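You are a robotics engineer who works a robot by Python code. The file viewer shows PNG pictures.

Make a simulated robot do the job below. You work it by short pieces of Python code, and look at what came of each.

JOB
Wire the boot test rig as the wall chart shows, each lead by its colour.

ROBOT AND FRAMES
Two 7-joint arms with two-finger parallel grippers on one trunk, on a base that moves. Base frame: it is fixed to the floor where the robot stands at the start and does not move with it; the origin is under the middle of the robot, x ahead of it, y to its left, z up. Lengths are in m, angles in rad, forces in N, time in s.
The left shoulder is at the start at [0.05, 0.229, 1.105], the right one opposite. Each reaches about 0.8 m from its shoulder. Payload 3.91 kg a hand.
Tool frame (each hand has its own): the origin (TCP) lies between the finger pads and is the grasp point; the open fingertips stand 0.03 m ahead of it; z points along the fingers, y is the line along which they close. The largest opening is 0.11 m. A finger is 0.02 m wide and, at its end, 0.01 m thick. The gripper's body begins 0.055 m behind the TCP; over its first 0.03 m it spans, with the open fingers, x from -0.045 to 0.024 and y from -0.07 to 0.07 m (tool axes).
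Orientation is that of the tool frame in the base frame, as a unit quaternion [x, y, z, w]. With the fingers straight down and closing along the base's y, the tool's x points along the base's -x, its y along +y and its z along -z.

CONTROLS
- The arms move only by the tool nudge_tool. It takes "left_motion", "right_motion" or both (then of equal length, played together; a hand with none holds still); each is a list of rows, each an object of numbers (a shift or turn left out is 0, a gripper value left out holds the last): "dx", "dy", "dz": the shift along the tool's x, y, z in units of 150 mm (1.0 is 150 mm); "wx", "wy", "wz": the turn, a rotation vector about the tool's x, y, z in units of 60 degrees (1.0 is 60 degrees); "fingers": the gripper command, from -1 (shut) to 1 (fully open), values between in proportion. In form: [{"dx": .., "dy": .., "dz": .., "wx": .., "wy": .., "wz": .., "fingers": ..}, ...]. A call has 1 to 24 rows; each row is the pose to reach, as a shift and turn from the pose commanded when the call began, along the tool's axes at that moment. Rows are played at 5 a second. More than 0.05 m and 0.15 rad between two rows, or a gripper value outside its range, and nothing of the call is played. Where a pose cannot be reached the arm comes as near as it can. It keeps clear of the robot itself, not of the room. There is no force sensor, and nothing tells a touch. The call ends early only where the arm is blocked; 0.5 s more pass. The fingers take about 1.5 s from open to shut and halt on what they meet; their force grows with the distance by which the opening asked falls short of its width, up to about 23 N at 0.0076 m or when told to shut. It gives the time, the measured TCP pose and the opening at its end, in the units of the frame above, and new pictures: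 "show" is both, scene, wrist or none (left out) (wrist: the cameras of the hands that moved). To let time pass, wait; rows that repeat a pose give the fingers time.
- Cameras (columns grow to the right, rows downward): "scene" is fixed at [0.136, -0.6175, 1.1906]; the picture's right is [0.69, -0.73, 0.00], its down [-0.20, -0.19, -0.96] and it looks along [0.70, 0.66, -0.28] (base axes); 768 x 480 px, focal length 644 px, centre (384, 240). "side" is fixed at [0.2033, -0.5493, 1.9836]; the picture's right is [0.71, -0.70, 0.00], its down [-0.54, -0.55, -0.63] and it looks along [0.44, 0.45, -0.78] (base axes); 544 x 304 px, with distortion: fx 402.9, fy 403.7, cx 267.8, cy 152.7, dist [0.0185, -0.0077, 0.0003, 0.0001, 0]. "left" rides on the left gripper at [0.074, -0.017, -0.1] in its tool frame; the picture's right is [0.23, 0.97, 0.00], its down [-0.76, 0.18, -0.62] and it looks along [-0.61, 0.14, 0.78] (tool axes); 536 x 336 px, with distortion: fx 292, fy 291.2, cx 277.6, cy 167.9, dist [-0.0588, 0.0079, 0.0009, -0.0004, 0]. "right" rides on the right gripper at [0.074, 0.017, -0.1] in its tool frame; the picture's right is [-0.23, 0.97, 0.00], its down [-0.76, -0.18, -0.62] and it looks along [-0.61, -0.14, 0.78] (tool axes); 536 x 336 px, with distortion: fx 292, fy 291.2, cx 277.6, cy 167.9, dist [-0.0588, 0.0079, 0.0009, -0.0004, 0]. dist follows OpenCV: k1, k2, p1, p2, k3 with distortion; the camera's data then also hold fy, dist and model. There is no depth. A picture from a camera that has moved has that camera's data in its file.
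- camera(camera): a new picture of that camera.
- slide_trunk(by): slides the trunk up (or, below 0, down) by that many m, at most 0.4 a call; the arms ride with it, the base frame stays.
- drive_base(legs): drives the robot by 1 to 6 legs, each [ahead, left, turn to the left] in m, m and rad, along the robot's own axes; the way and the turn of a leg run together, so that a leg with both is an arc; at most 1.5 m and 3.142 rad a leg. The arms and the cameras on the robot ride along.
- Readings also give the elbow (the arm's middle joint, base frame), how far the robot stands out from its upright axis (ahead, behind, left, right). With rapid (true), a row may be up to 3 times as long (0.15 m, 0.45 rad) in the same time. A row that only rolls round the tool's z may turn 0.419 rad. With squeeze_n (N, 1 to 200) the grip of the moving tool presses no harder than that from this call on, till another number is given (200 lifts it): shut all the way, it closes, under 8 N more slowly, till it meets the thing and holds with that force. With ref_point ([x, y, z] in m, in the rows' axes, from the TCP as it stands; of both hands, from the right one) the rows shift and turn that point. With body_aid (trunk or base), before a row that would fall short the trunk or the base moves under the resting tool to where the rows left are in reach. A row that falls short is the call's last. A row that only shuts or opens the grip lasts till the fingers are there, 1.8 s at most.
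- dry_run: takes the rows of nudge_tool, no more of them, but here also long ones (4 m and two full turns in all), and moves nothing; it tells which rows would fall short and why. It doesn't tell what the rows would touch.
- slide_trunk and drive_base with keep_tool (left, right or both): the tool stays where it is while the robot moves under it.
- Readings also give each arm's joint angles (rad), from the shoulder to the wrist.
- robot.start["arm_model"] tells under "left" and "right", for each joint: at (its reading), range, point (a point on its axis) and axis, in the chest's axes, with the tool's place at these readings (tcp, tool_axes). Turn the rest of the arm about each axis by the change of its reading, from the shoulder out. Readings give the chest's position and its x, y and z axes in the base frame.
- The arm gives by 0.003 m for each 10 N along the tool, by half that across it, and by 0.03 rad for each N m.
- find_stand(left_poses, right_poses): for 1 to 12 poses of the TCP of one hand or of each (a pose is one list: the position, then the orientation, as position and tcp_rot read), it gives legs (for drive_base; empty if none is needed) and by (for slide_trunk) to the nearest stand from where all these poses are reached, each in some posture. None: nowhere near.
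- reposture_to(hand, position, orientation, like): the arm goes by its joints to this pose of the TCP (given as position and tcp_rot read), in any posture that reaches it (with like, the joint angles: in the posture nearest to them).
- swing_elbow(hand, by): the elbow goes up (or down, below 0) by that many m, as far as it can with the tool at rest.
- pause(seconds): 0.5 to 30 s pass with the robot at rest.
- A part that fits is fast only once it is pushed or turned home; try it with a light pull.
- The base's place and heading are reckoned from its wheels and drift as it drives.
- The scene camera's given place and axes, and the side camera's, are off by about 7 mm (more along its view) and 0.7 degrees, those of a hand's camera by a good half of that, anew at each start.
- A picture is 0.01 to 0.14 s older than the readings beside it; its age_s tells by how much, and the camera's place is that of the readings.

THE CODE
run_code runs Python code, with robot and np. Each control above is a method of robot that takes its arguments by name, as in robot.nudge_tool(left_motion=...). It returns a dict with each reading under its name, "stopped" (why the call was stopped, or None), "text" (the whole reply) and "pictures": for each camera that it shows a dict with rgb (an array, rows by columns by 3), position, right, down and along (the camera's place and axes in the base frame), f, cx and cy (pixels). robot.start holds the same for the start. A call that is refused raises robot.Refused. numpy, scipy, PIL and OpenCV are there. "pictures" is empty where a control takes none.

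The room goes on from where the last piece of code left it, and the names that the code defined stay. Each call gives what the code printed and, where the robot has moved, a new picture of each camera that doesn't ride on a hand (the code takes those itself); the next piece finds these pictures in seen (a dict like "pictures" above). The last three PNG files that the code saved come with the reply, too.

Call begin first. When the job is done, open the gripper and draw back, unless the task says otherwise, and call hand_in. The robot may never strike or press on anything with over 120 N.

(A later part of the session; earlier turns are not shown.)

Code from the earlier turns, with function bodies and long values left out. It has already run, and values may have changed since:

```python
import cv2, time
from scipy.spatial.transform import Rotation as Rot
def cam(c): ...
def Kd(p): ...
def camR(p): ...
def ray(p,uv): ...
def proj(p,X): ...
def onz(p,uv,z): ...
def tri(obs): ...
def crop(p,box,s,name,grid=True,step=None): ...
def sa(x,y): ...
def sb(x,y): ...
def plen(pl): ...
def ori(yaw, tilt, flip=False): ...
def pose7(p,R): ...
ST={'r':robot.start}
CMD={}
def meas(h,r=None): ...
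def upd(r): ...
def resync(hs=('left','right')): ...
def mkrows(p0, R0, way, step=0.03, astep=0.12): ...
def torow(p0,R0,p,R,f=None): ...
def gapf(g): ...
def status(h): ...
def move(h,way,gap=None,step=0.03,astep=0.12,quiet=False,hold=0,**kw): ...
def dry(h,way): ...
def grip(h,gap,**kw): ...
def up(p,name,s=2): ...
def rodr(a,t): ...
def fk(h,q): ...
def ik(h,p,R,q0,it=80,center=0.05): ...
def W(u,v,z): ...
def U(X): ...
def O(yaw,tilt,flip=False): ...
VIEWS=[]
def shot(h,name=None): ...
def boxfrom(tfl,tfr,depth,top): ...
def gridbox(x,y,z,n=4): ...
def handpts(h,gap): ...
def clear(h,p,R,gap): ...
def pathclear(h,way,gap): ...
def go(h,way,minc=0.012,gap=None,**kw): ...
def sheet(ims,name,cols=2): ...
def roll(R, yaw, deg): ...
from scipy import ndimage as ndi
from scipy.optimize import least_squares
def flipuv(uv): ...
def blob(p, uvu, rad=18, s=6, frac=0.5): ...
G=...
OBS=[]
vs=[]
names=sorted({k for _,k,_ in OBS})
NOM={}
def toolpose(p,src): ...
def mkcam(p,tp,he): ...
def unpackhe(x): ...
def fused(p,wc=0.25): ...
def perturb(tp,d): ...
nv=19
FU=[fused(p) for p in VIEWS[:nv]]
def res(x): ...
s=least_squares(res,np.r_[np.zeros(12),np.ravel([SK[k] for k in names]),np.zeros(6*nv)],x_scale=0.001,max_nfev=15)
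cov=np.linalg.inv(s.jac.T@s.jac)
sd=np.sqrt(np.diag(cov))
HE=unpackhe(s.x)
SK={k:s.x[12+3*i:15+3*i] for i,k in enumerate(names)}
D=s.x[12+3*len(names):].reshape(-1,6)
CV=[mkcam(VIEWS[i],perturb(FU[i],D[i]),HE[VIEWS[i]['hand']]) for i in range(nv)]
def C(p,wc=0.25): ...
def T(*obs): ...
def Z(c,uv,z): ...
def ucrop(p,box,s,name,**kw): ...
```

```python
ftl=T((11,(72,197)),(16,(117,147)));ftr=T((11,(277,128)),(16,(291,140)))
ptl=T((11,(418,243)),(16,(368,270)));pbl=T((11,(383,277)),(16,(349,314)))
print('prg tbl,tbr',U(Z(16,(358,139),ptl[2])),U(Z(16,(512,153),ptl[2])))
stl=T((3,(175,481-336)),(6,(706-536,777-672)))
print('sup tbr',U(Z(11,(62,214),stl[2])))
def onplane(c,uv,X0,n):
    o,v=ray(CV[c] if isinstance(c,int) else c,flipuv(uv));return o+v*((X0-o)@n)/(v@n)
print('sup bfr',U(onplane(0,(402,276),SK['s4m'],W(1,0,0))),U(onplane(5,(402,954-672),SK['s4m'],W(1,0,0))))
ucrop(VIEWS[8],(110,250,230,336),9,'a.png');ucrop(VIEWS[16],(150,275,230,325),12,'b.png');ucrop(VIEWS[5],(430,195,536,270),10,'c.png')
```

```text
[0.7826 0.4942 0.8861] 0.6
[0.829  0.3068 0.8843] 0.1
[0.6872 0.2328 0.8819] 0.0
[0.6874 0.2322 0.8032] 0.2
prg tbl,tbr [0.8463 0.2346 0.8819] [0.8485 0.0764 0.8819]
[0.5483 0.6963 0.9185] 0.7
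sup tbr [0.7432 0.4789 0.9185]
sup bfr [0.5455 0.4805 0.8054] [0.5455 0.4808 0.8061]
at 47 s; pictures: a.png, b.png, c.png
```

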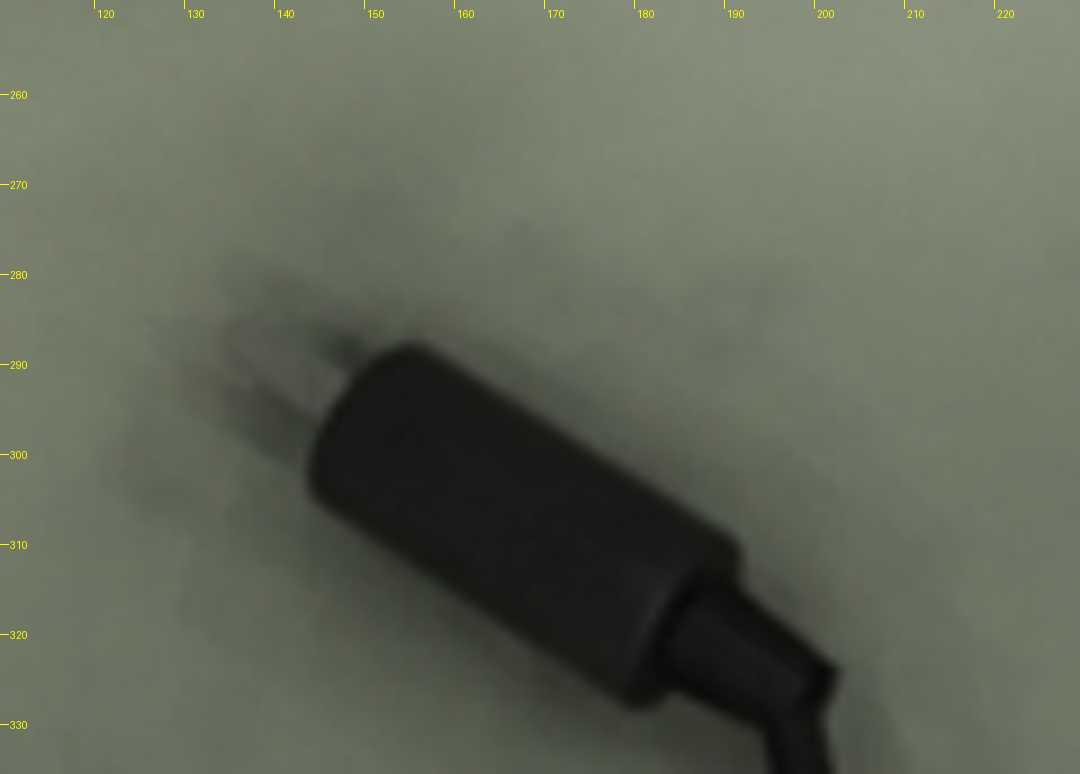

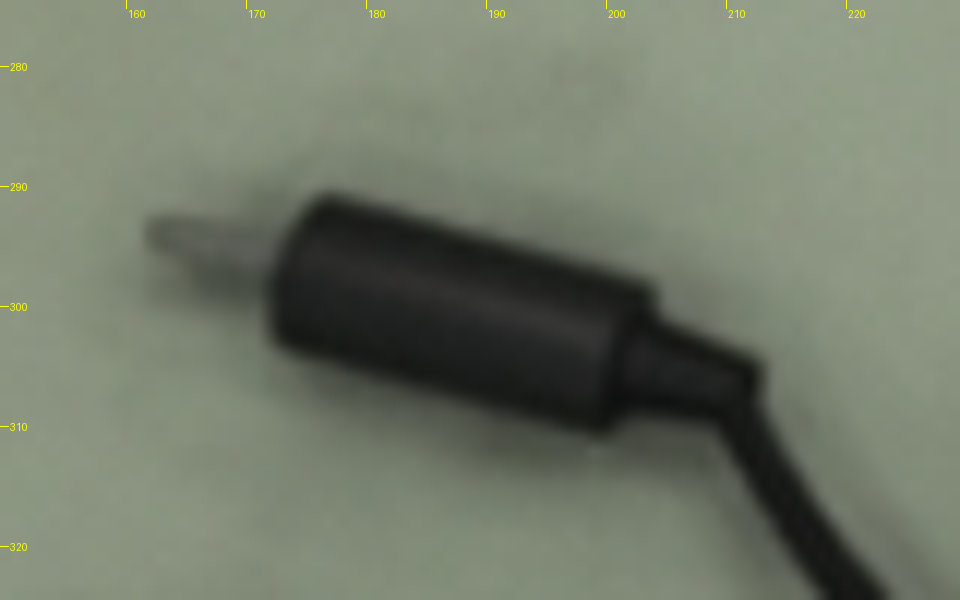

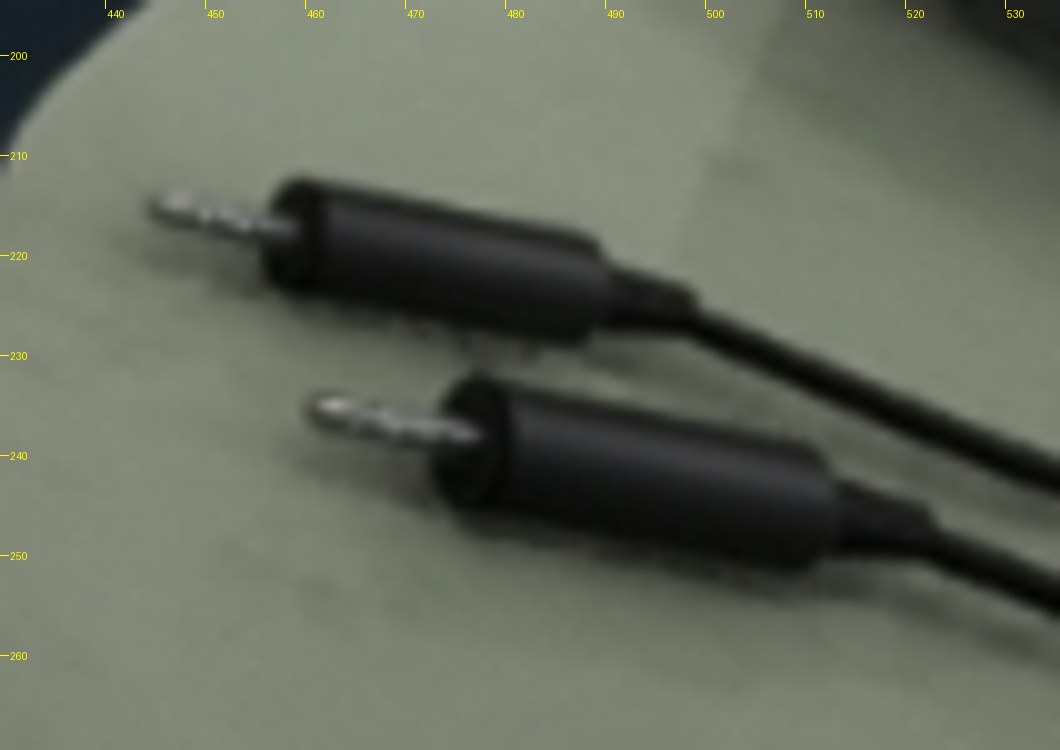

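```python
BOX={'sup':boxfrom(W(0.5457,0.697,0),W(0.5452,0.479,0),0.198,0.919),'fix':boxfrom(ftl,ftr,0.16,0.894),'prg':boxfrom(W(0.685,0.234,0),W(0.6857,0.076,0),0.162,0.884)}
t2=T((7,(200.8,205.8)),(8,(134.3,286.6)),(16,(161.5,293.4)),(5,(444.3,214.7)))
f2=T((7,(215.3,209.3)),(8,(149.7,296)),(16,(174.3,297)),(5,(458.7,217.5)))
r2=T((7,(244.3,216.5)),(8,(185.7,319)),(16,(201.8,304.3)),(5,(487.7,223.5)))
e2=T((7,(255,219.5)),(8,(199.7,326.5)),(16,(211.7,307)))
t1=T((7,(182.2,245.6)),(5,(460,235)));f1=T((7,(197.7,249.5)),(5,(476.7,238.6)));r1=T((7,(228.8,258.7)),(5,(509.5,245.3)))
def hd(a,b): d=U(a-b);return np.degrees(np.arctan2(d[1],d[0]))
print(np.linalg.norm(t2-f2),np.linalg.norm(r2-f2),np.linalg.norm(r2-e2),hd(t2,r2),hd(t1,r1))
d=np.linalg.norm((f2+r2)/2-CV[8]['position']);o,a=ray(CV[8],flipuv((173,298.3)));o,b=ray(CV[8],flipuv((162.5,316.8)));print('dia',d*np.linalg.norm(a-b))
# open finger tip corners against the model
for h,i in (('left',7),('right',16)):
    c=mkcam(VIEWS[i],(np.zeros(3),np.eye(3)),HE[h])
    print(h,[np.round(flipuv(proj(c,[x,y,0.03])),1) for y in (0.055,-0.055) for x in (-0.01,0.01)])
ucrop(VIEWS[7],(100,150,180,220),10,'a.png');ucrop(VIEWS[7],(340,195,420,265),10,'b.png')
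```

```text
[0.6696 0.4065 0.8069] 0.5
[0.6689 0.3927 0.8072] 0.3
[0.6678 0.3648 0.807 ] 0.3
[0.6685 0.3556 0.8048] 0.5
[0.6291 0.4085 0.8069] 0.2
[0.6287 0.3945 0.8069] 0.1
[0.6271 0.3671 0.8071] 0.1
0.013813196536457094 0.027912027996013302 0.009518440042818425 87.59184854449465 87.27759695702318
dia 0.011603251741869498
left [array([162.9, 178.4]), array([147.3, 207.3]), array([357.2, 216.7]), array([356.3, 251.9])]
right [array([152.2, 213.6]), array([152.8, 249.8]), array([352.4, 174.6]), array([368.4, 204.3])]
at 47 s; pictures: a.png, b.png
```

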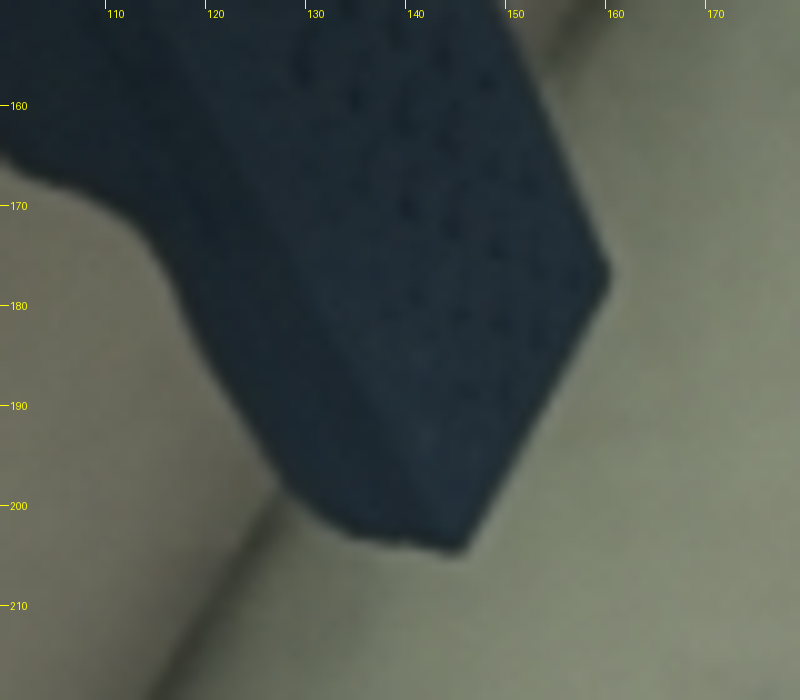

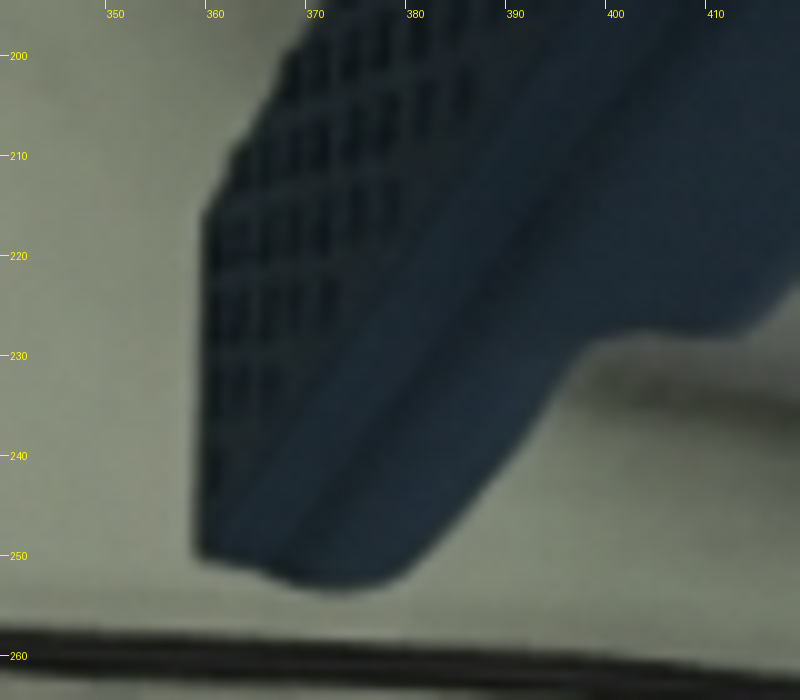

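```python
ZT=0.801
go('right',[(W(0.66,0.25,1.0),O(0,0)),(W(0.62,-0.08,0.98),O(0,0))])
go('left',[(W(0.58,0.36,1.02),O(0,0)),(W(0.58,0.33,0.95),O(0,0))])
FG={}
for h in ('left','right'):
    FG[h]=[]
    for g in (0.11,0.07,0.035):
        grip(h,g);upd(robot.pause(seconds=0.5));FG[h].append((ST['r'][h+'_finger_gap'],shot(h)))
for h,n in (('left','a.png'),('right','b.png')):
    sheet([np.array(ucrop(p,(120,160,400,270),4.5,None,step=10)) for g,p in FG[h]],n,1);print([g for g,p in FG[h]])
```

```text
right t=50.3 p [ 0.5709 -0.2567  0.9797] err mm [ 1.4  1.1 -0.3] deg [ 0.1  -0.13 -0.02] gap 0.1099 q [1.602, 1.126, -1.709, 1.909, -1.593, 1.459, -2.356] elb [0.2939, -0.3778, 1.2036] chestz 1.2019
left t=53.2 p [0.6521 0.1438 0.9507] err mm [ 1.  -2.2  0.7] deg [ 0.21 -0.15  0.09] gap 0.1102 q [1.36, 0.621, -1.517, 1.995, 1.382, -1.578, 1.368] elb [0.6567, 0.4447, 1.1415] chestz 1.1976
left t=53.4 p [0.6521 0.1438 0.9507] err mm [ 1.  -2.2  0.7] deg [ 0.1  -0.13  0.09] gap 0.1102 q [1.358, 0.623, -1.517, 1.995, 1.382, -1.578, 1.368] elb [0.6567, 0.4447, 1.1415] chestz 1.1976
left t=54.9 p [0.6521 0.144  0.951 ] err mm [ 1. -2.  1.] deg [ 0.1  -0.13  0.09] gap 0.07 q [1.36, 0.623, -1.517, 1.995, 1.382, -1.578, 1.368] elb [0.6592, 0.4461, 1.1459] chestz 1.1976
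left t=56.2 p [0.6521 0.1439 0.951 ] err mm [ 1.  -2.1  1. ] deg [ 0.1  -0.13  0.09] gap 0.0353 q [1.36, 0.623, -1.517, 1.995, 1.382, -1.578, 1.368] elb [0.6592, 0.4461, 1.1459] chestz 1.1976
right t=57.0 p [ 0.5693 -0.2563  0.9809] err mm [-0.2  1.5  0.9] deg [ 0.    0.   -0.02] gap 0.1099 q [1.648, 1.122, -1.751, 1.911, -1.576, 1.454, -2.356] elb [0.2976, -0.3785, 1.205] chestz 1.1976
right t=58.5 p [ 0.5693 -0.2563  0.9809] err mm [-0.2  1.5  0.9] deg [ 0.    0.   -0.02] gap 0.07 q [1.648, 1.122, -1.751, 1.911, -1.576, 1.454, -2.356] elb [0.2976, -0.3785, 1.205] chestz 1.1976
right t=59.8 p [ 0.5693 -0.2563  0.9809] err mm [-0.2  1.5  0.9] deg [ 0.    0.   -0.02] gap 0.035 q [1.648, 1.122, -1.751, 1.911, -1.576, 1.454, -2.356] elb [0.2976, -0.3785, 1.205] chestz 1.1976
[0.1102, 0.07, 0.0353]
[0.1099, 0.07, 0.035]
at 60 s; pictures: scene, side, a.png, b.png
```

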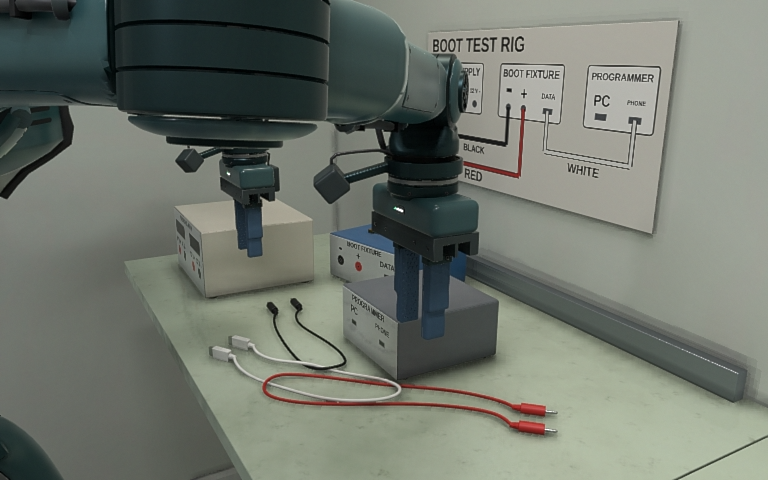

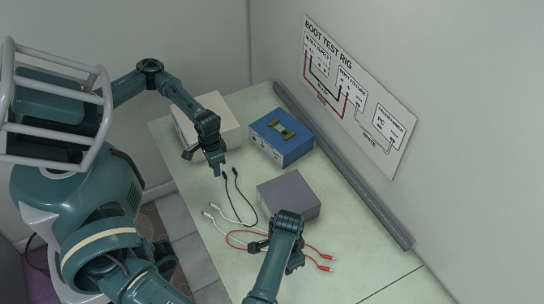

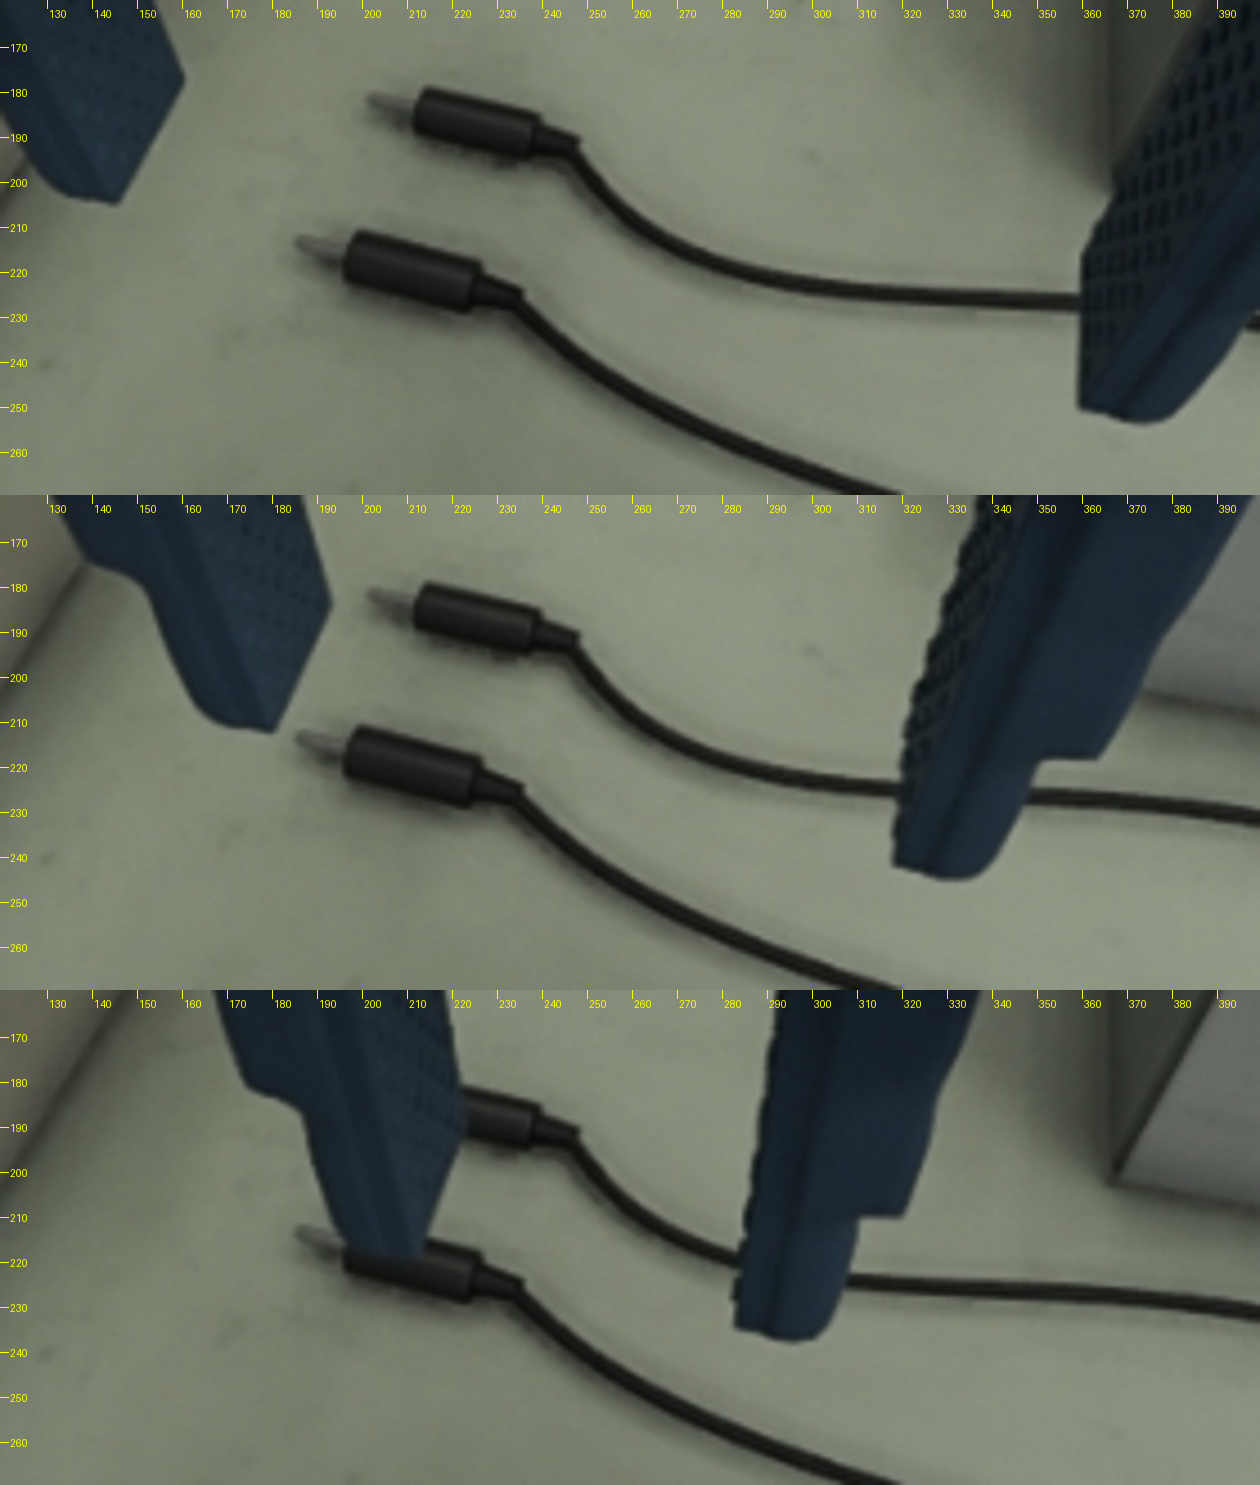

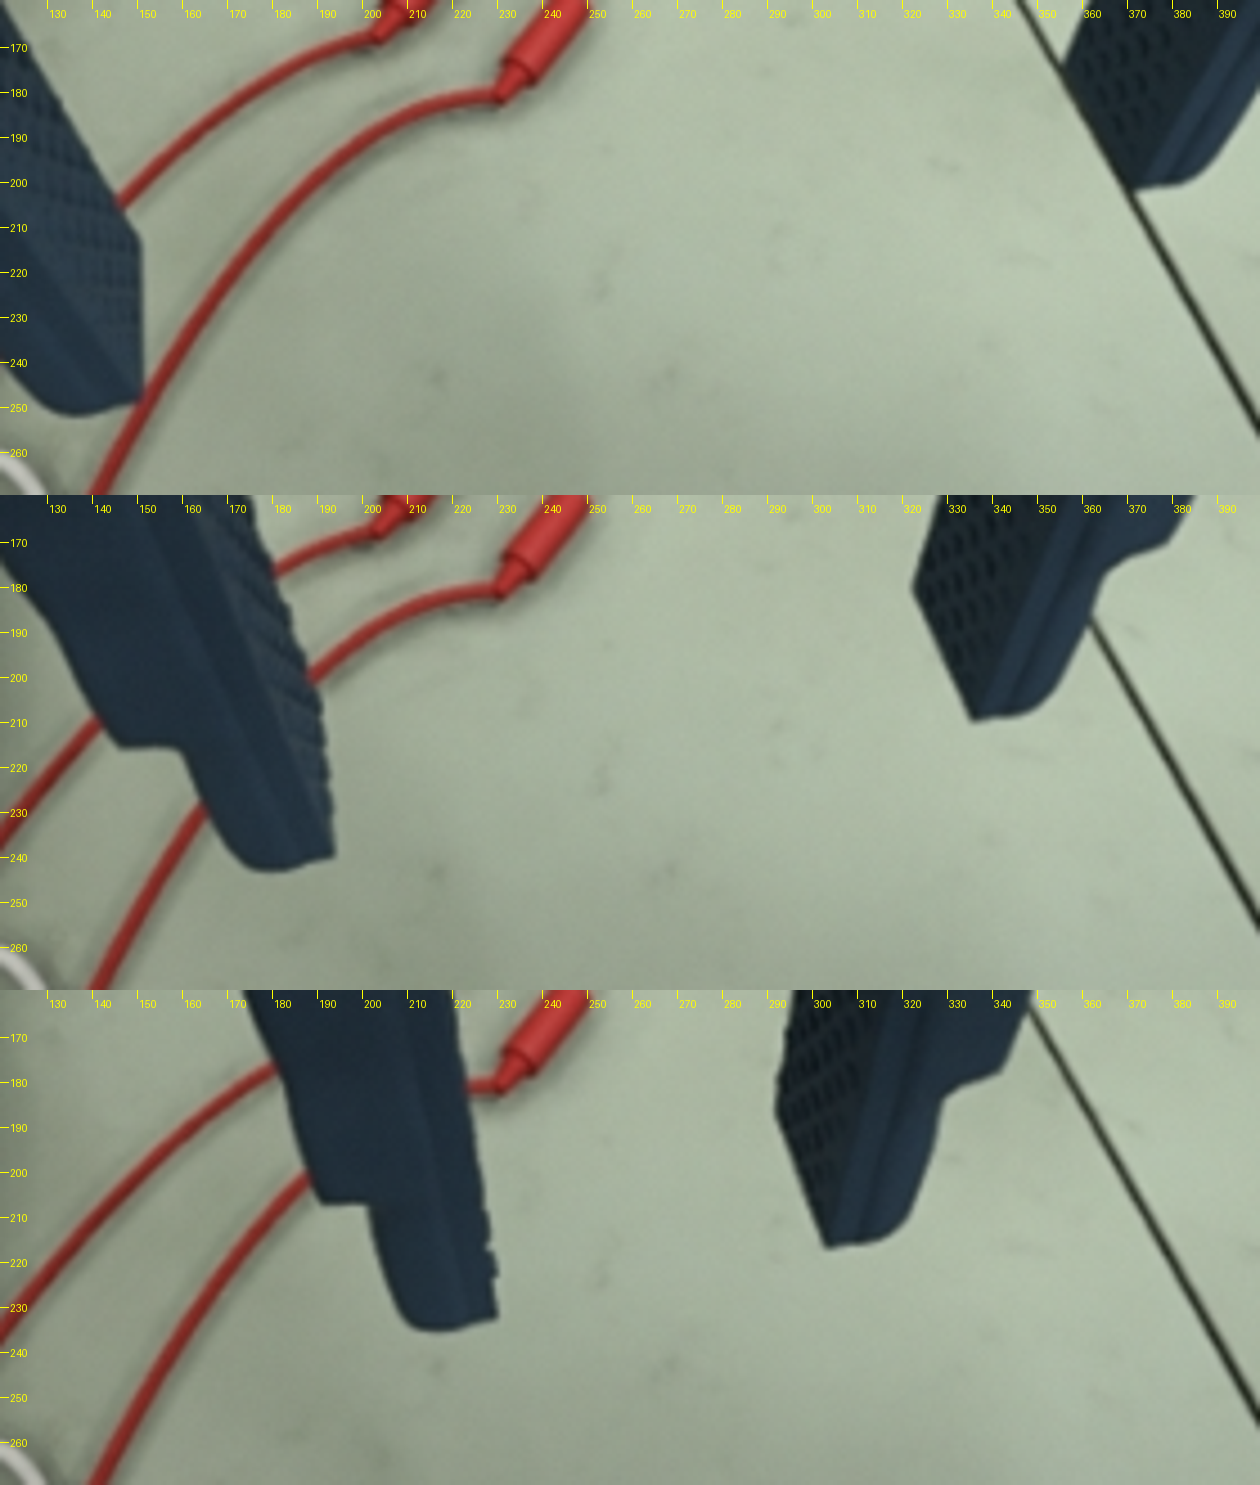

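```python
def shp(X,Y,k): return (120+X/4.5-0.5,160+(Y-495*k)/4.5-0.5)
FO={'left':[(0,1,'f',(186,79)),(0,1,'n',(118,206)),(0,-1,'n',(1077,408)),(0,-1,'f',(1081,252)),(1,1,'f',(332,603)),(1,1,'n',(274,734)),(1,-1,'n',(891,865)),(2,-1,'n',(734,1328))],
'right':[(0,1,'f',(142,240)),(0,1,'n',(143,400)),(0,-1,'n',(1131,191)),(1,1,'n',(335,856)),(1,-1,'f',(912,588)),(1,-1,'n',(972,722)),(2,1,'n',(498,1318)),(2,-1,'f',(775,1113)),(2,-1,'n',(826,1249))]}
def toolcam(h): return mkcam(FG[h][0][1],(np.zeros(3),np.eye(3)),HE[h])
for h in FO:
    c=toolcam(h)
    def rs(x):
        return np.ravel([flipuv(proj(c,[x[0] if e=='n' else x[1],x[3]+sg*((0.11,0.07,0.035)[k]/2+x[4]),x[2]]))-shp(*uv,k) for k,sg,e,uv in FO[h]])
    s_=least_squares(rs,[0.01,-0.01,0.03,0,0],x_scale=0.001);print(h,s_.x,np.abs(s_.fun).max())
```

```text
left [ 0.0093 -0.0102  0.029   0.      0.001 ] 0.35791834528268396
right [ 0.0095 -0.0098  0.0293 -0.0006  0.001 ] 0.5912548596957379
at 60 s; pictures: none, as the robot has not moved
```

```python
def hv(yaw): y=np.radians(yaw);return W(np.cos(y),np.sin(y),0)
def grasp(front,yaw,tilt,back=0.017,tipclear=0.0012):
    # front: centre of the plug body's front face. returns TCP pose
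    R=O(yaw,tilt);t=np.radians(tilt);Gp=np.array(front)-hv(yaw)*back
    hc=tipclear+0.01*np.sin(t);zg=0.03-(Gp[2]-ZT-hc)/np.cos(t)
    return Gp-R[:,2]*zg,R
def place(ptool,R,X): return np.array(X)-R@ptool,R
gp,gR=grasp(f2,87.6,15);tipT=gR.T@(t2-gp);print('tip in tool',tipT,clear('left',gp,gR,0.03))
YAW={'fm':13.6,'fp':13.6,'data':13.6,'s4p':-0.2,'s4m':-0.2,'phone':0.2}
for rl in (0,10,15,20,30):
    R=roll(O(13.6,15),13.6,rl)
    for d in (-0.02,0.014):
        p,_=place(tipT,R,SK['fm']+hv(13.6)*d);print(rl,d,clear('left',p,R,0.025))
p,R=place(tipT,O(0,15),SK['s4m']+hv(0)*0.014);print(clear('left',p,R,0.025))
R=roll(O(13.6,15),13.6,20);p,_=place(tipT,R,SK['fm']+hv(13.6)*0.014)
print(dry('left',[(gp+[0,0,0.08],gR),(gp,gR),(gp+[0,0,0.06],gR),(p-hv(13.6)*0.04,R),(p,R)]))
```

```text
tip in tool [-0.0297 -0.0001  0.0358] {'fing': (0.0012, 'table'), 'body': (0.0615, 'fix'), 'cam': (0.0021, 'prg')}
0 -0.02 {'fing': (-0.0048, 'sup'), 'body': (-0.0049, 'sup'), 'cam': (0.0367, 'sup')}
0 0.014 {'fing': (-0.0035, 'sup'), 'body': (-0.0049, 'sup'), 'cam': (0.0295, 'sup')}
10 -0.02 {'fing': (0.0004, 'sup'), 'body': (0.0028, 'sup'), 'cam': (0.052, 'sup')}
10 0.014 {'fing': (0.0031, 'sup'), 'body': (0.0027, 'sup'), 'cam': (0.0443, 'sup')}
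15 -0.02 {'fing': (0.0032, 'sup'), 'body': (0.0096, 'sup'), 'cam': (0.0594, 'sup')}
15 0.014 {'fing': (0.0056, 'fix'), 'body': (0.0056, 'sup'), 'cam': (0.0517, 'sup')}
20 -0.02 {'fing': (0.0037, 'sup'), 'body': (0.0164, 'sup'), 'cam': (0.0668, 'sup')}
20 0.014 {'fing': (0.0056, 'fix'), 'body': (0.0068, 'fix'), 'cam': (0.0589, 'sup')}
30 -0.02 {'fing': (0.0051, 'sup'), 'body': (0.0245, 'sup'), 'cam': (0.0812, 'sup')}
30 0.014 {'fing': (0.0056, 'fix'), 'body': (-0.0055, 'fix'), 'cam': (0.0732, 'sup')}
{'fing': (0.0065, 'sup'), 'body': (0.0114, 'sup'), 'cam': (0.1049, 'sup')}
every row is in reach
at 60 s; pictures: scene, side
```

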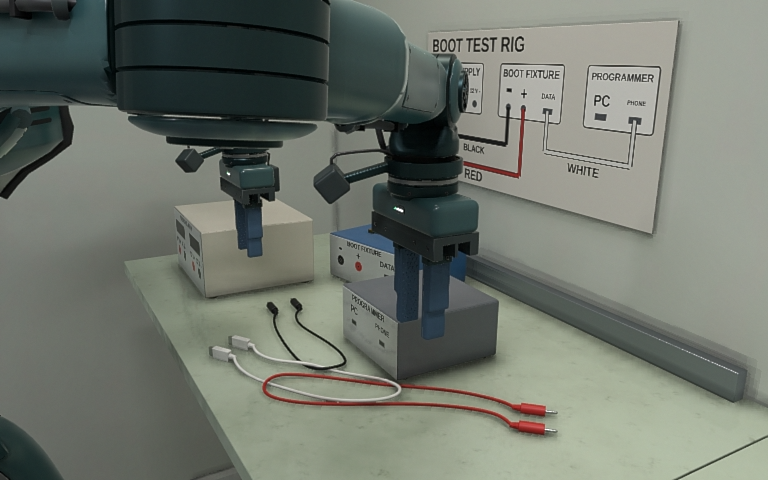

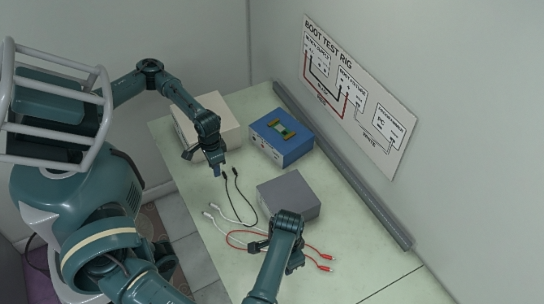

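```python
BOX['fix']=boxfrom(ftl,ftr,0.16,0.887)
n_=hv(13.6);BOX['board']=boxfrom(ftl+n_*0.045-hv(103.6)*0.03,ftr+n_*0.045+hv(103.6)*0.03,0.07,0.897)
go('right',[(W(0.62,-0.08,1.10),O(0,10))])
def chest(): 
    r=ST['r'];return np.array(r['chest position']),np.array(r['chest axes'])
def ikw(h,p,R,q0=None,**kw):
    c,A=chest();A=A.T
    q,e,mg,pts=ik(h,A.T@(p-c),A.T@R,ST['r'][h+'_joint angles'] if q0 is None else q0,**kw);return q,e,mg,pts@A.T+c
def repost(h,p,R,like):
    r=upd(robot.reposture_to(hand=h,position=[float(v) for v in p],orientation=[float(v) for v in Rot.from_matrix(R).as_quat()],like=[float(v) for v in like]))
    CMD[h]=(np.array(p),R)
    if r['stopped']: print(r['text']);resync([h])
    status(h)
q=np.array(ST['r']['right_joint angles']);ql=q.copy();ql[4]+=np.pi;ql[5]*=-1;ql[6]+=np.pi
p,R=W(0.62,-0.08,1.10),O(30,10)
qq,e,mg,_=ikw('right',p,R,ql);print(qq,e,mg)
try: repost('right',p,R,qq)
except robot.Refused as ex: print('refused',ex)
```

```text
right t=61.6 p [ 0.5692 -0.2575  1.1008] err mm [-0.3  0.3  0.8] deg [0.23 0.1  0.04] gap 0.035 q [1.834, 1.183, -1.574, 1.995, -1.504, 1.628, -2.327] elb [0.275, -0.3817, 1.2341] chestz 1.1976
[ 1.583   1.1948 -1.2866  1.9667  1.6459 -1.6725  0.2575] 1.1347632862187372e-15 0.3345968129221346
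right t=67.2 p [ 0.5701 -0.2573  1.0991] err mm [ 0.6  0.5 -0.9] deg [ 0.14 -0.14  0.03] gap 0.035 q [1.616, 1.201, -1.314, 1.962, 1.66, -1.665, 0.25] elb [0.2724, -0.3832, 1.2067] chestz 1.1947
at 67 s; pictures: scene, side
```

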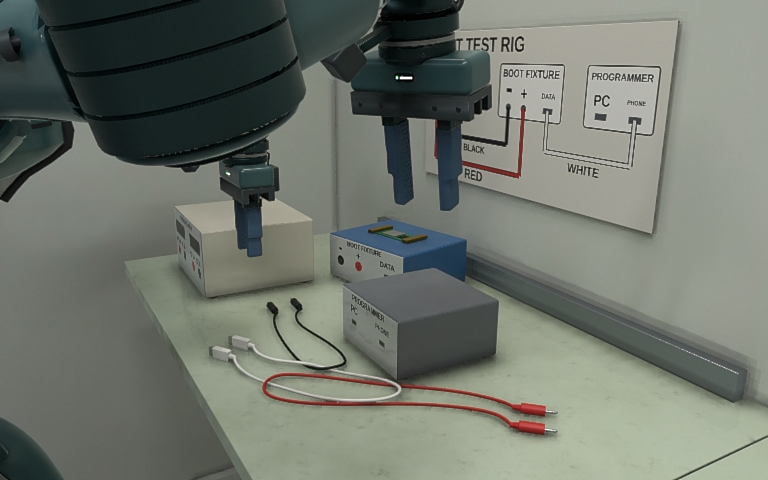

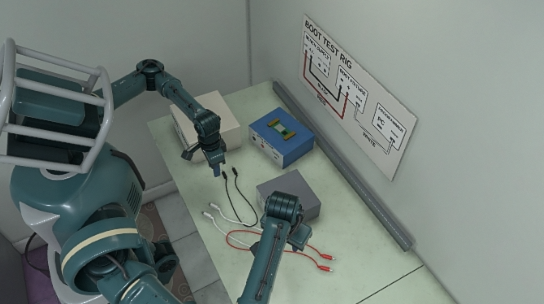

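```python
gp,gR=grasp(f2,87.6,10);print(clear('left',gp,gR,0.03))
go('left',[(gp+[0,0,0.09],gR),(gp+[0,0,0.03],gR)],gap=0.032,hold=1)
def mark(c,pts,box,s,name,**kw):
    from PIL import ImageDraw
    im=ucrop(c,box,s,None,**kw);d=ImageDraw.Draw(im)
    for X in pts:
        uv=flipuv(proj(c,X));x=(uv[0]-box[0]+.5)*s;y=(uv[1]-box[1]+.5)*s
        d.line([(x-6,y),(x+6,y)],fill=(0,255,255));d.line([(x,y-6),(x,y+6)],fill=(0,255,255))
    if name: im.save(name)
    return im
p=shot('left');mark(C(p),[t2,f2,r2,t1,f1,r1],(160,130,360,300),6,'a.png')
```

```text
{'fing': (0.0012, 'table'), 'body': (0.0597, 'fix'), 'cam': (0.015, 'prg')}
left t=70.5 p [0.747  0.1593 0.8647] err mm [-0.3 -0.3  1.2] deg [-0.02  0.15  0.05] gap 0.0321 q [1.206, 0.508, -1.51, 1.557, 1.161, -1.599, 2.59] elb [0.6533, 0.4146, 1.0958] chestz 1.1934
at 71 s; pictures: scene, side, a.png
```

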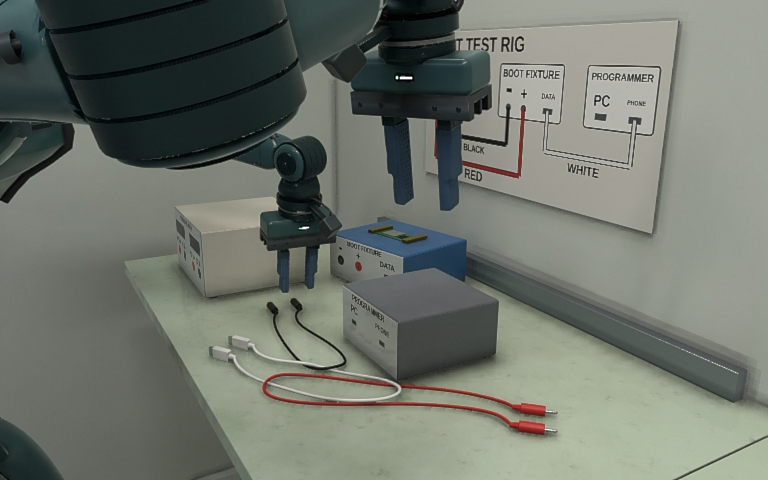

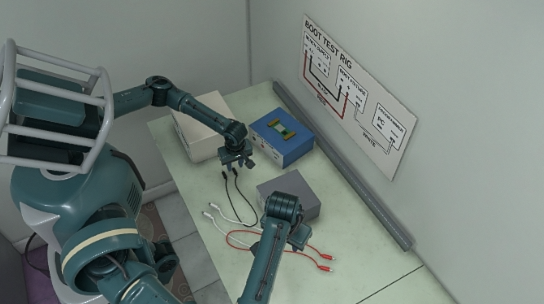

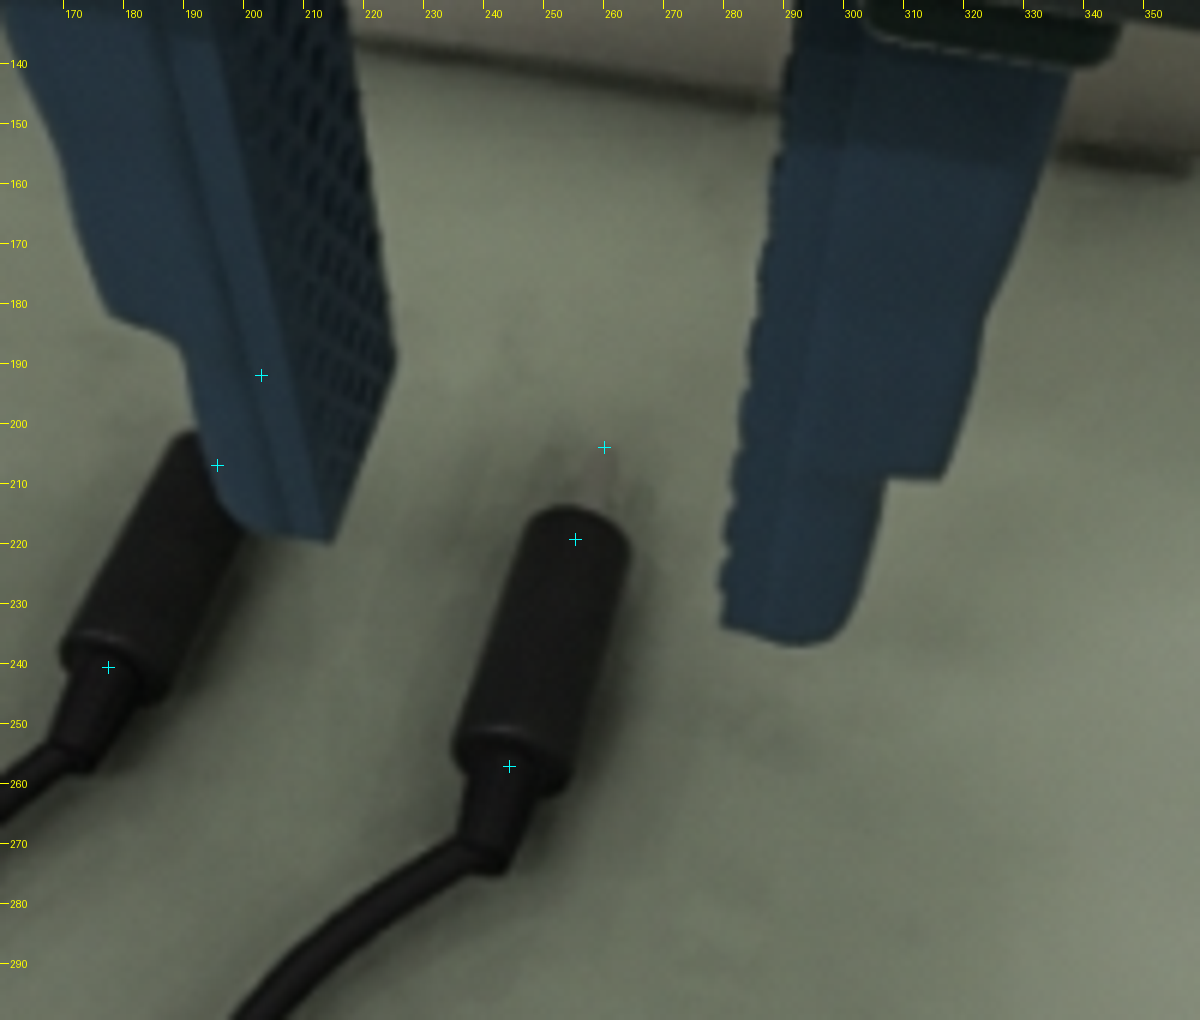

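```python
move('left',[(gp+[0,0,0.008],gR)],step=0.012,quiet=True)
move('left',[(gp,gR)],step=0.004,hold=1)
pa=shot('left');GA=fused(pa)
grip('left',0.0)
pb=shot('left')
move('left',[(gp+[0,0,0.03],gR)],step=0.01,hold=1)
pc=shot('left')
bx=(200,140,300,270)
sheet([np.array(mark(C(pa),[t2,f2,r2],bx,4.5,None,step=10)),np.array(mark(C(pb),[t2,f2,r2],bx,4.5,None,step=10)),np.array(ucrop(pc,bx,4.5,None,step=10))],'a.png',3)
print('tip in tool',GA[1].T@(t2-GA[0]),GA[1].T@(f2-GA[0]),GA[1].T@(r2-GA[0]))
```

```text
left t=72.1 p [0.7479 0.1577 0.8358] err mm [ 0.6 -1.9  2.3] deg [-0.04 -0.01 -0.06] gap 0.0321 q [1.169, 0.49, -1.546, 1.506, 1.129, -1.532, 2.58] elb [0.65, 0.4063, 1.0813] chestz 1.1946
left t=72.9 p [0.7479 0.1576 0.8356] err mm [ 0.6 -2.   2.1] deg [-0.04 -0.01 -0.06] gap 0.0113 q [1.169, 0.49, -1.546, 1.504, 1.129, -1.532, 2.58] elb [0.65, 0.4063, 1.0813] chestz 1.1946
left t=74.0 p [0.748  0.1583 0.8649] err mm [ 0.7 -1.3  1.4] deg [-0.1   0.08 -0.06] gap 0.0003 q [1.208, 0.511, -1.513, 1.559, 1.162, -1.593, 2.588] elb [0.6531, 0.4149, 1.0987] chestz 1.1946
tip in tool [-0.031   0.0007  0.0338] [-0.0174  0.0008  0.0311] [0.0101 0.0007 0.0265]
at 74 s; pictures: scene, side, a.png
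```

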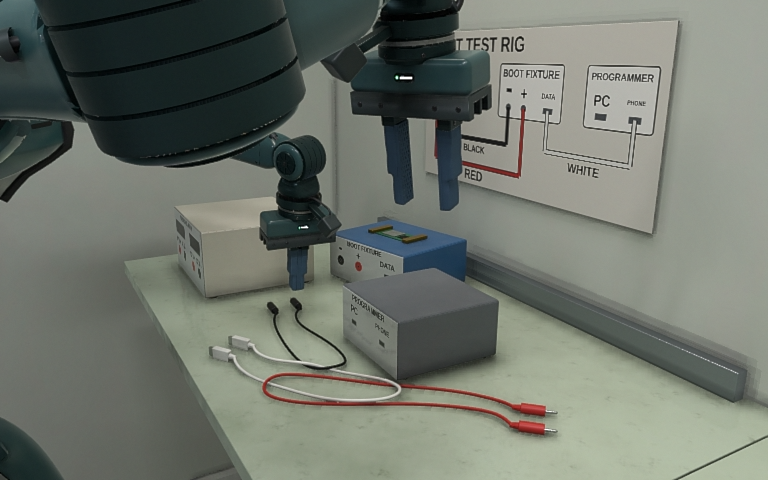

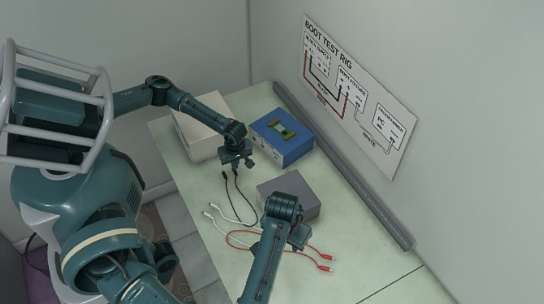

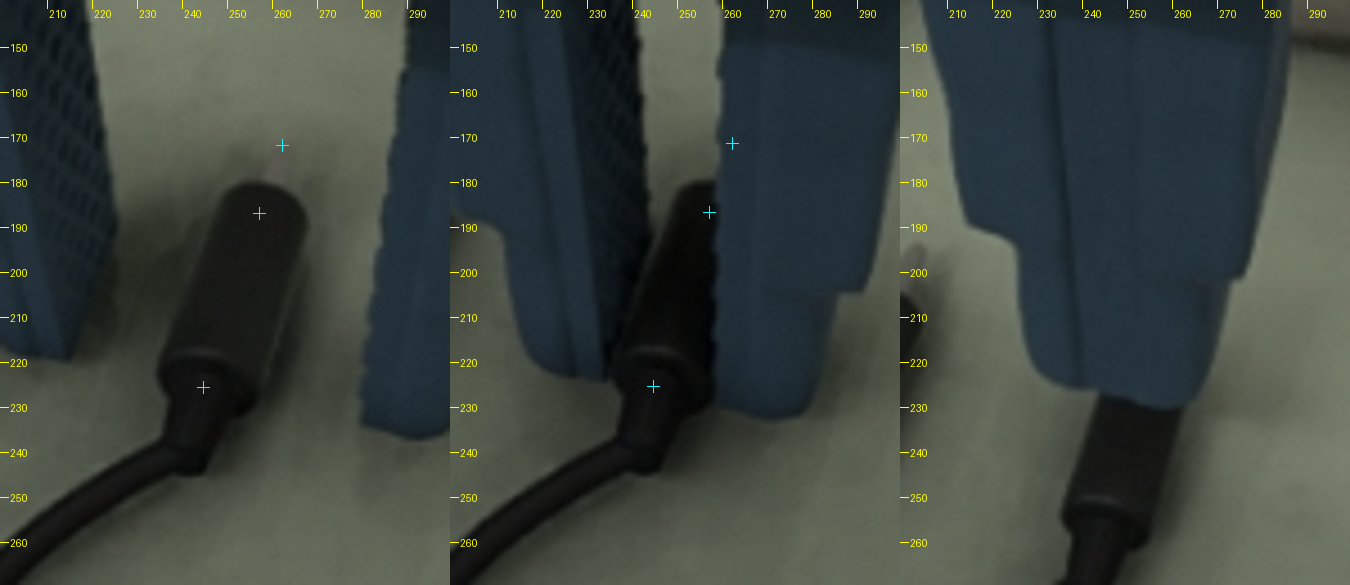

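```python
grip('left',0.03)
gp,gR=grasp(f2,87.6,6,tipclear=-0.0005);print(clear('left',gp,gR,0.03))
move('left',[(gp+[0,0,0.012],gR)],step=0.012,hold=1)
def inhand(p,*Xs):
    t,R=fused(p);return [R.T@(X-t) for X in Xs]
ims=[]
for dz in (0.002,0.0,-0.002):
    move('left',[(gp+[0,0,dz],gR)],step=0.004,hold=1)
    pa=shot('left');print(dz,'z',fused(pa,0)[0][2],inhand(pa,f2,r2))
    ims.append(np.array(mark(C(pa),[t2,f2,r2],bx,4.5,None,step=10)))
sheet(ims,'a.png',3)
```

```text
left t=74.7 p [0.7481 0.1583 0.865 ] err mm [ 0.8 -1.3  1.5] deg [-0.1   0.08 -0.06] gap 0.0299 q [1.208, 0.511, -1.513, 1.559, 1.162, -1.593, 2.588] elb [0.6531, 0.4149, 1.0987] chestz 1.1946
{'fing': (-0.0005, 'table'), 'body': (0.0574, 'fix'), 'cam': (0.0243, 'prg')}
left t=75.5 p [0.7498 0.1614 0.8441] err mm [ 1.8 -0.1  0.7] deg [-0.1  -0.11 -0.01] gap 0.0299 q [1.157, 0.539, -1.497, 1.543, 1.157, -1.51, 2.55] elb [0.6476, 0.423, 1.0825] chestz 1.1946
left t=76.5 p [0.7476 0.1624 0.8345] err mm [-0.4  0.9  1.1] deg [-0.03 -0.2  -0.02] gap 0.0299 q [1.141, 0.532, -1.504, 1.532, 1.141, -1.492, 2.55] elb [0.6482, 0.421, 1.0801] chestz 1.1946
0.002 z 0.8343242518030541 [array([-0.017 , -0.0003,  0.0288]), array([ 0.0108, -0.0005,  0.0261])]
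left t=77.0 p [0.7469 0.1613 0.8327] err mm [-1.1 -0.2  1.3] deg [-0.03 -0.2  -0.02] gap 0.0299 q [1.138, 0.531, -1.504, 1.527, 1.14, -1.489, 2.548] elb [0.6448, 0.422, 1.0769] chestz 1.1946
0.0 z 0.8328024142783923 [array([-0.0176, -0.0002,  0.0272]), array([ 0.0102, -0.0003,  0.0245])]
left t=77.6 p [0.7471 0.1615 0.8311] err mm [-0.9 -0.   1.7] deg [-0.03 -0.2  -0.02] gap 0.0299 q [1.136, 0.531, -1.504, 1.524, 1.138, -1.487, 2.548] elb [0.6467, 0.4237, 1.0803] chestz 1.1946
-0.002 z 0.831107144443152 [array([-0.0178, -0.0007,  0.0255]), array([ 0.01  , -0.0008,  0.0227])]
at 78 s; pictures: scene, side, a.png
```

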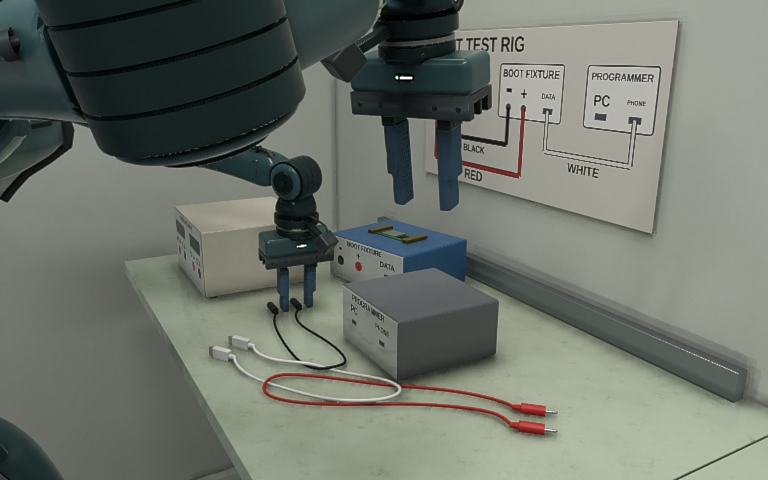

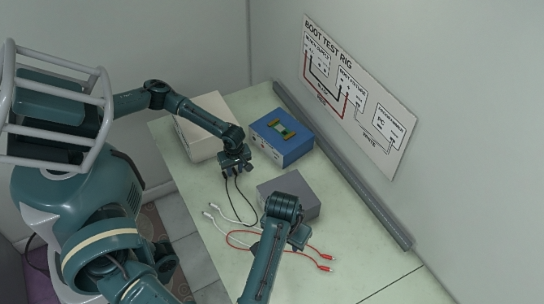

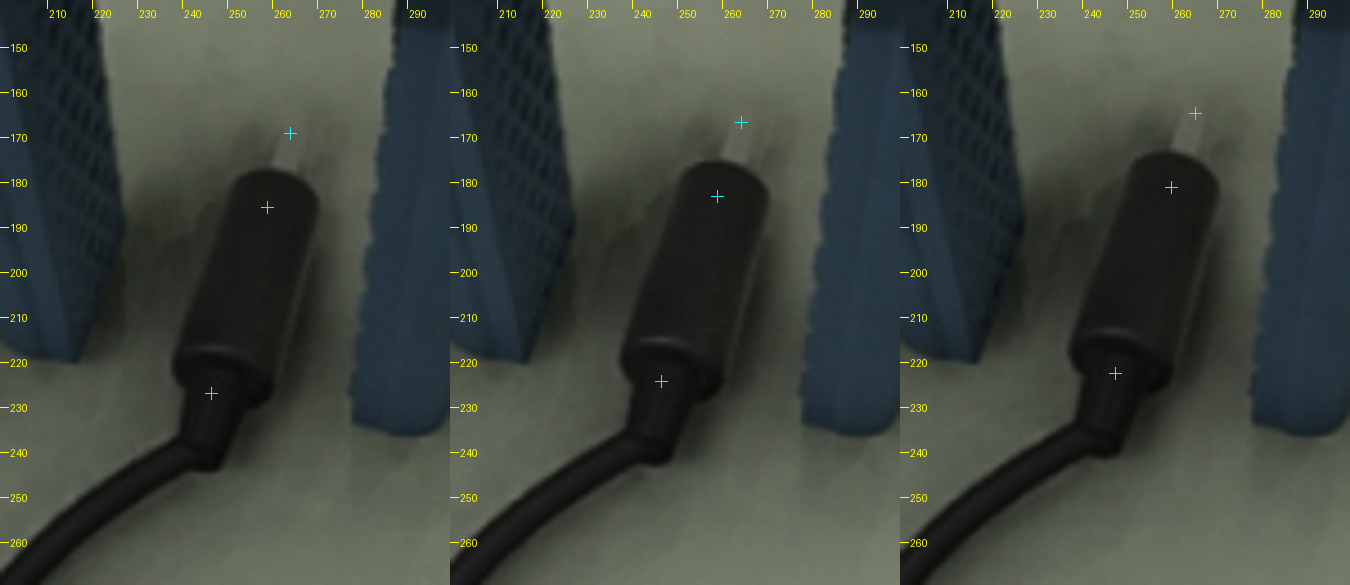

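```python
def shift(pa,pb,box):
    x0,y0,x1,y1=box
    a=cv2.cvtColor(np.ascontiguousarray(pa['rgb'][::-1,::-1]),cv2.COLOR_RGB2GRAY).astype(np.float32)
    b=cv2.cvtColor(np.ascontiguousarray(pb['rgb'][::-1,::-1]),cv2.COLOR_RGB2GRAY).astype(np.float32)
    t=a[y0:y1,x0:x1];m=14
    X0,Y0=max(0,x0-m),max(0,y0-m)
    r=cv2.matchTemplate(b[Y0:y1+m,X0:x1+m],t,cv2.TM_CCOEFF_NORMED);j,i=np.unravel_index(r.argmax(),r.shape)
    Wm=np.array([[1,0,X0+i],[0,1,Y0+j]],np.float32)
    try: _,Wm=cv2.findTransformECC(t,b,Wm,cv2.MOTION_TRANSLATION,(3,50,1e-5),None,1)
    except cv2.error: pass
    return np.round([Wm[0,2]-x0,Wm[1,2]-y0],2)
prev=pa
for dz in (-0.003,-0.004):
    move('left',[(gp+[0,0,dz],gR)],step=0.004,hold=1)
    pa=shot('left');sh=shift(prev,pa,(232,165,274,250));prev=pa
    print(dz,'z',fused(pa,0)[0][2],sh,inhand(pa,f2,r2))
    if sh[1]>-0.6: break
```

```text
left t=78.0 p [0.7471 0.1615 0.831 ] err mm [-0.9 -0.   2.6] deg [-0.12 -0.27 -0.11] gap 0.0299 q [1.134, 0.529, -1.504, 1.522, 1.138, -1.487, 2.546] elb [0.6467, 0.4237, 1.0803] chestz 1.1946
-0.003 z 0.8309985331305262 [-0.08 -0.15] [array([-0.0178, -0.0006,  0.0251]), array([ 0.01  , -0.0007,  0.0224])]
at 78 s; pictures: scene, side
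```

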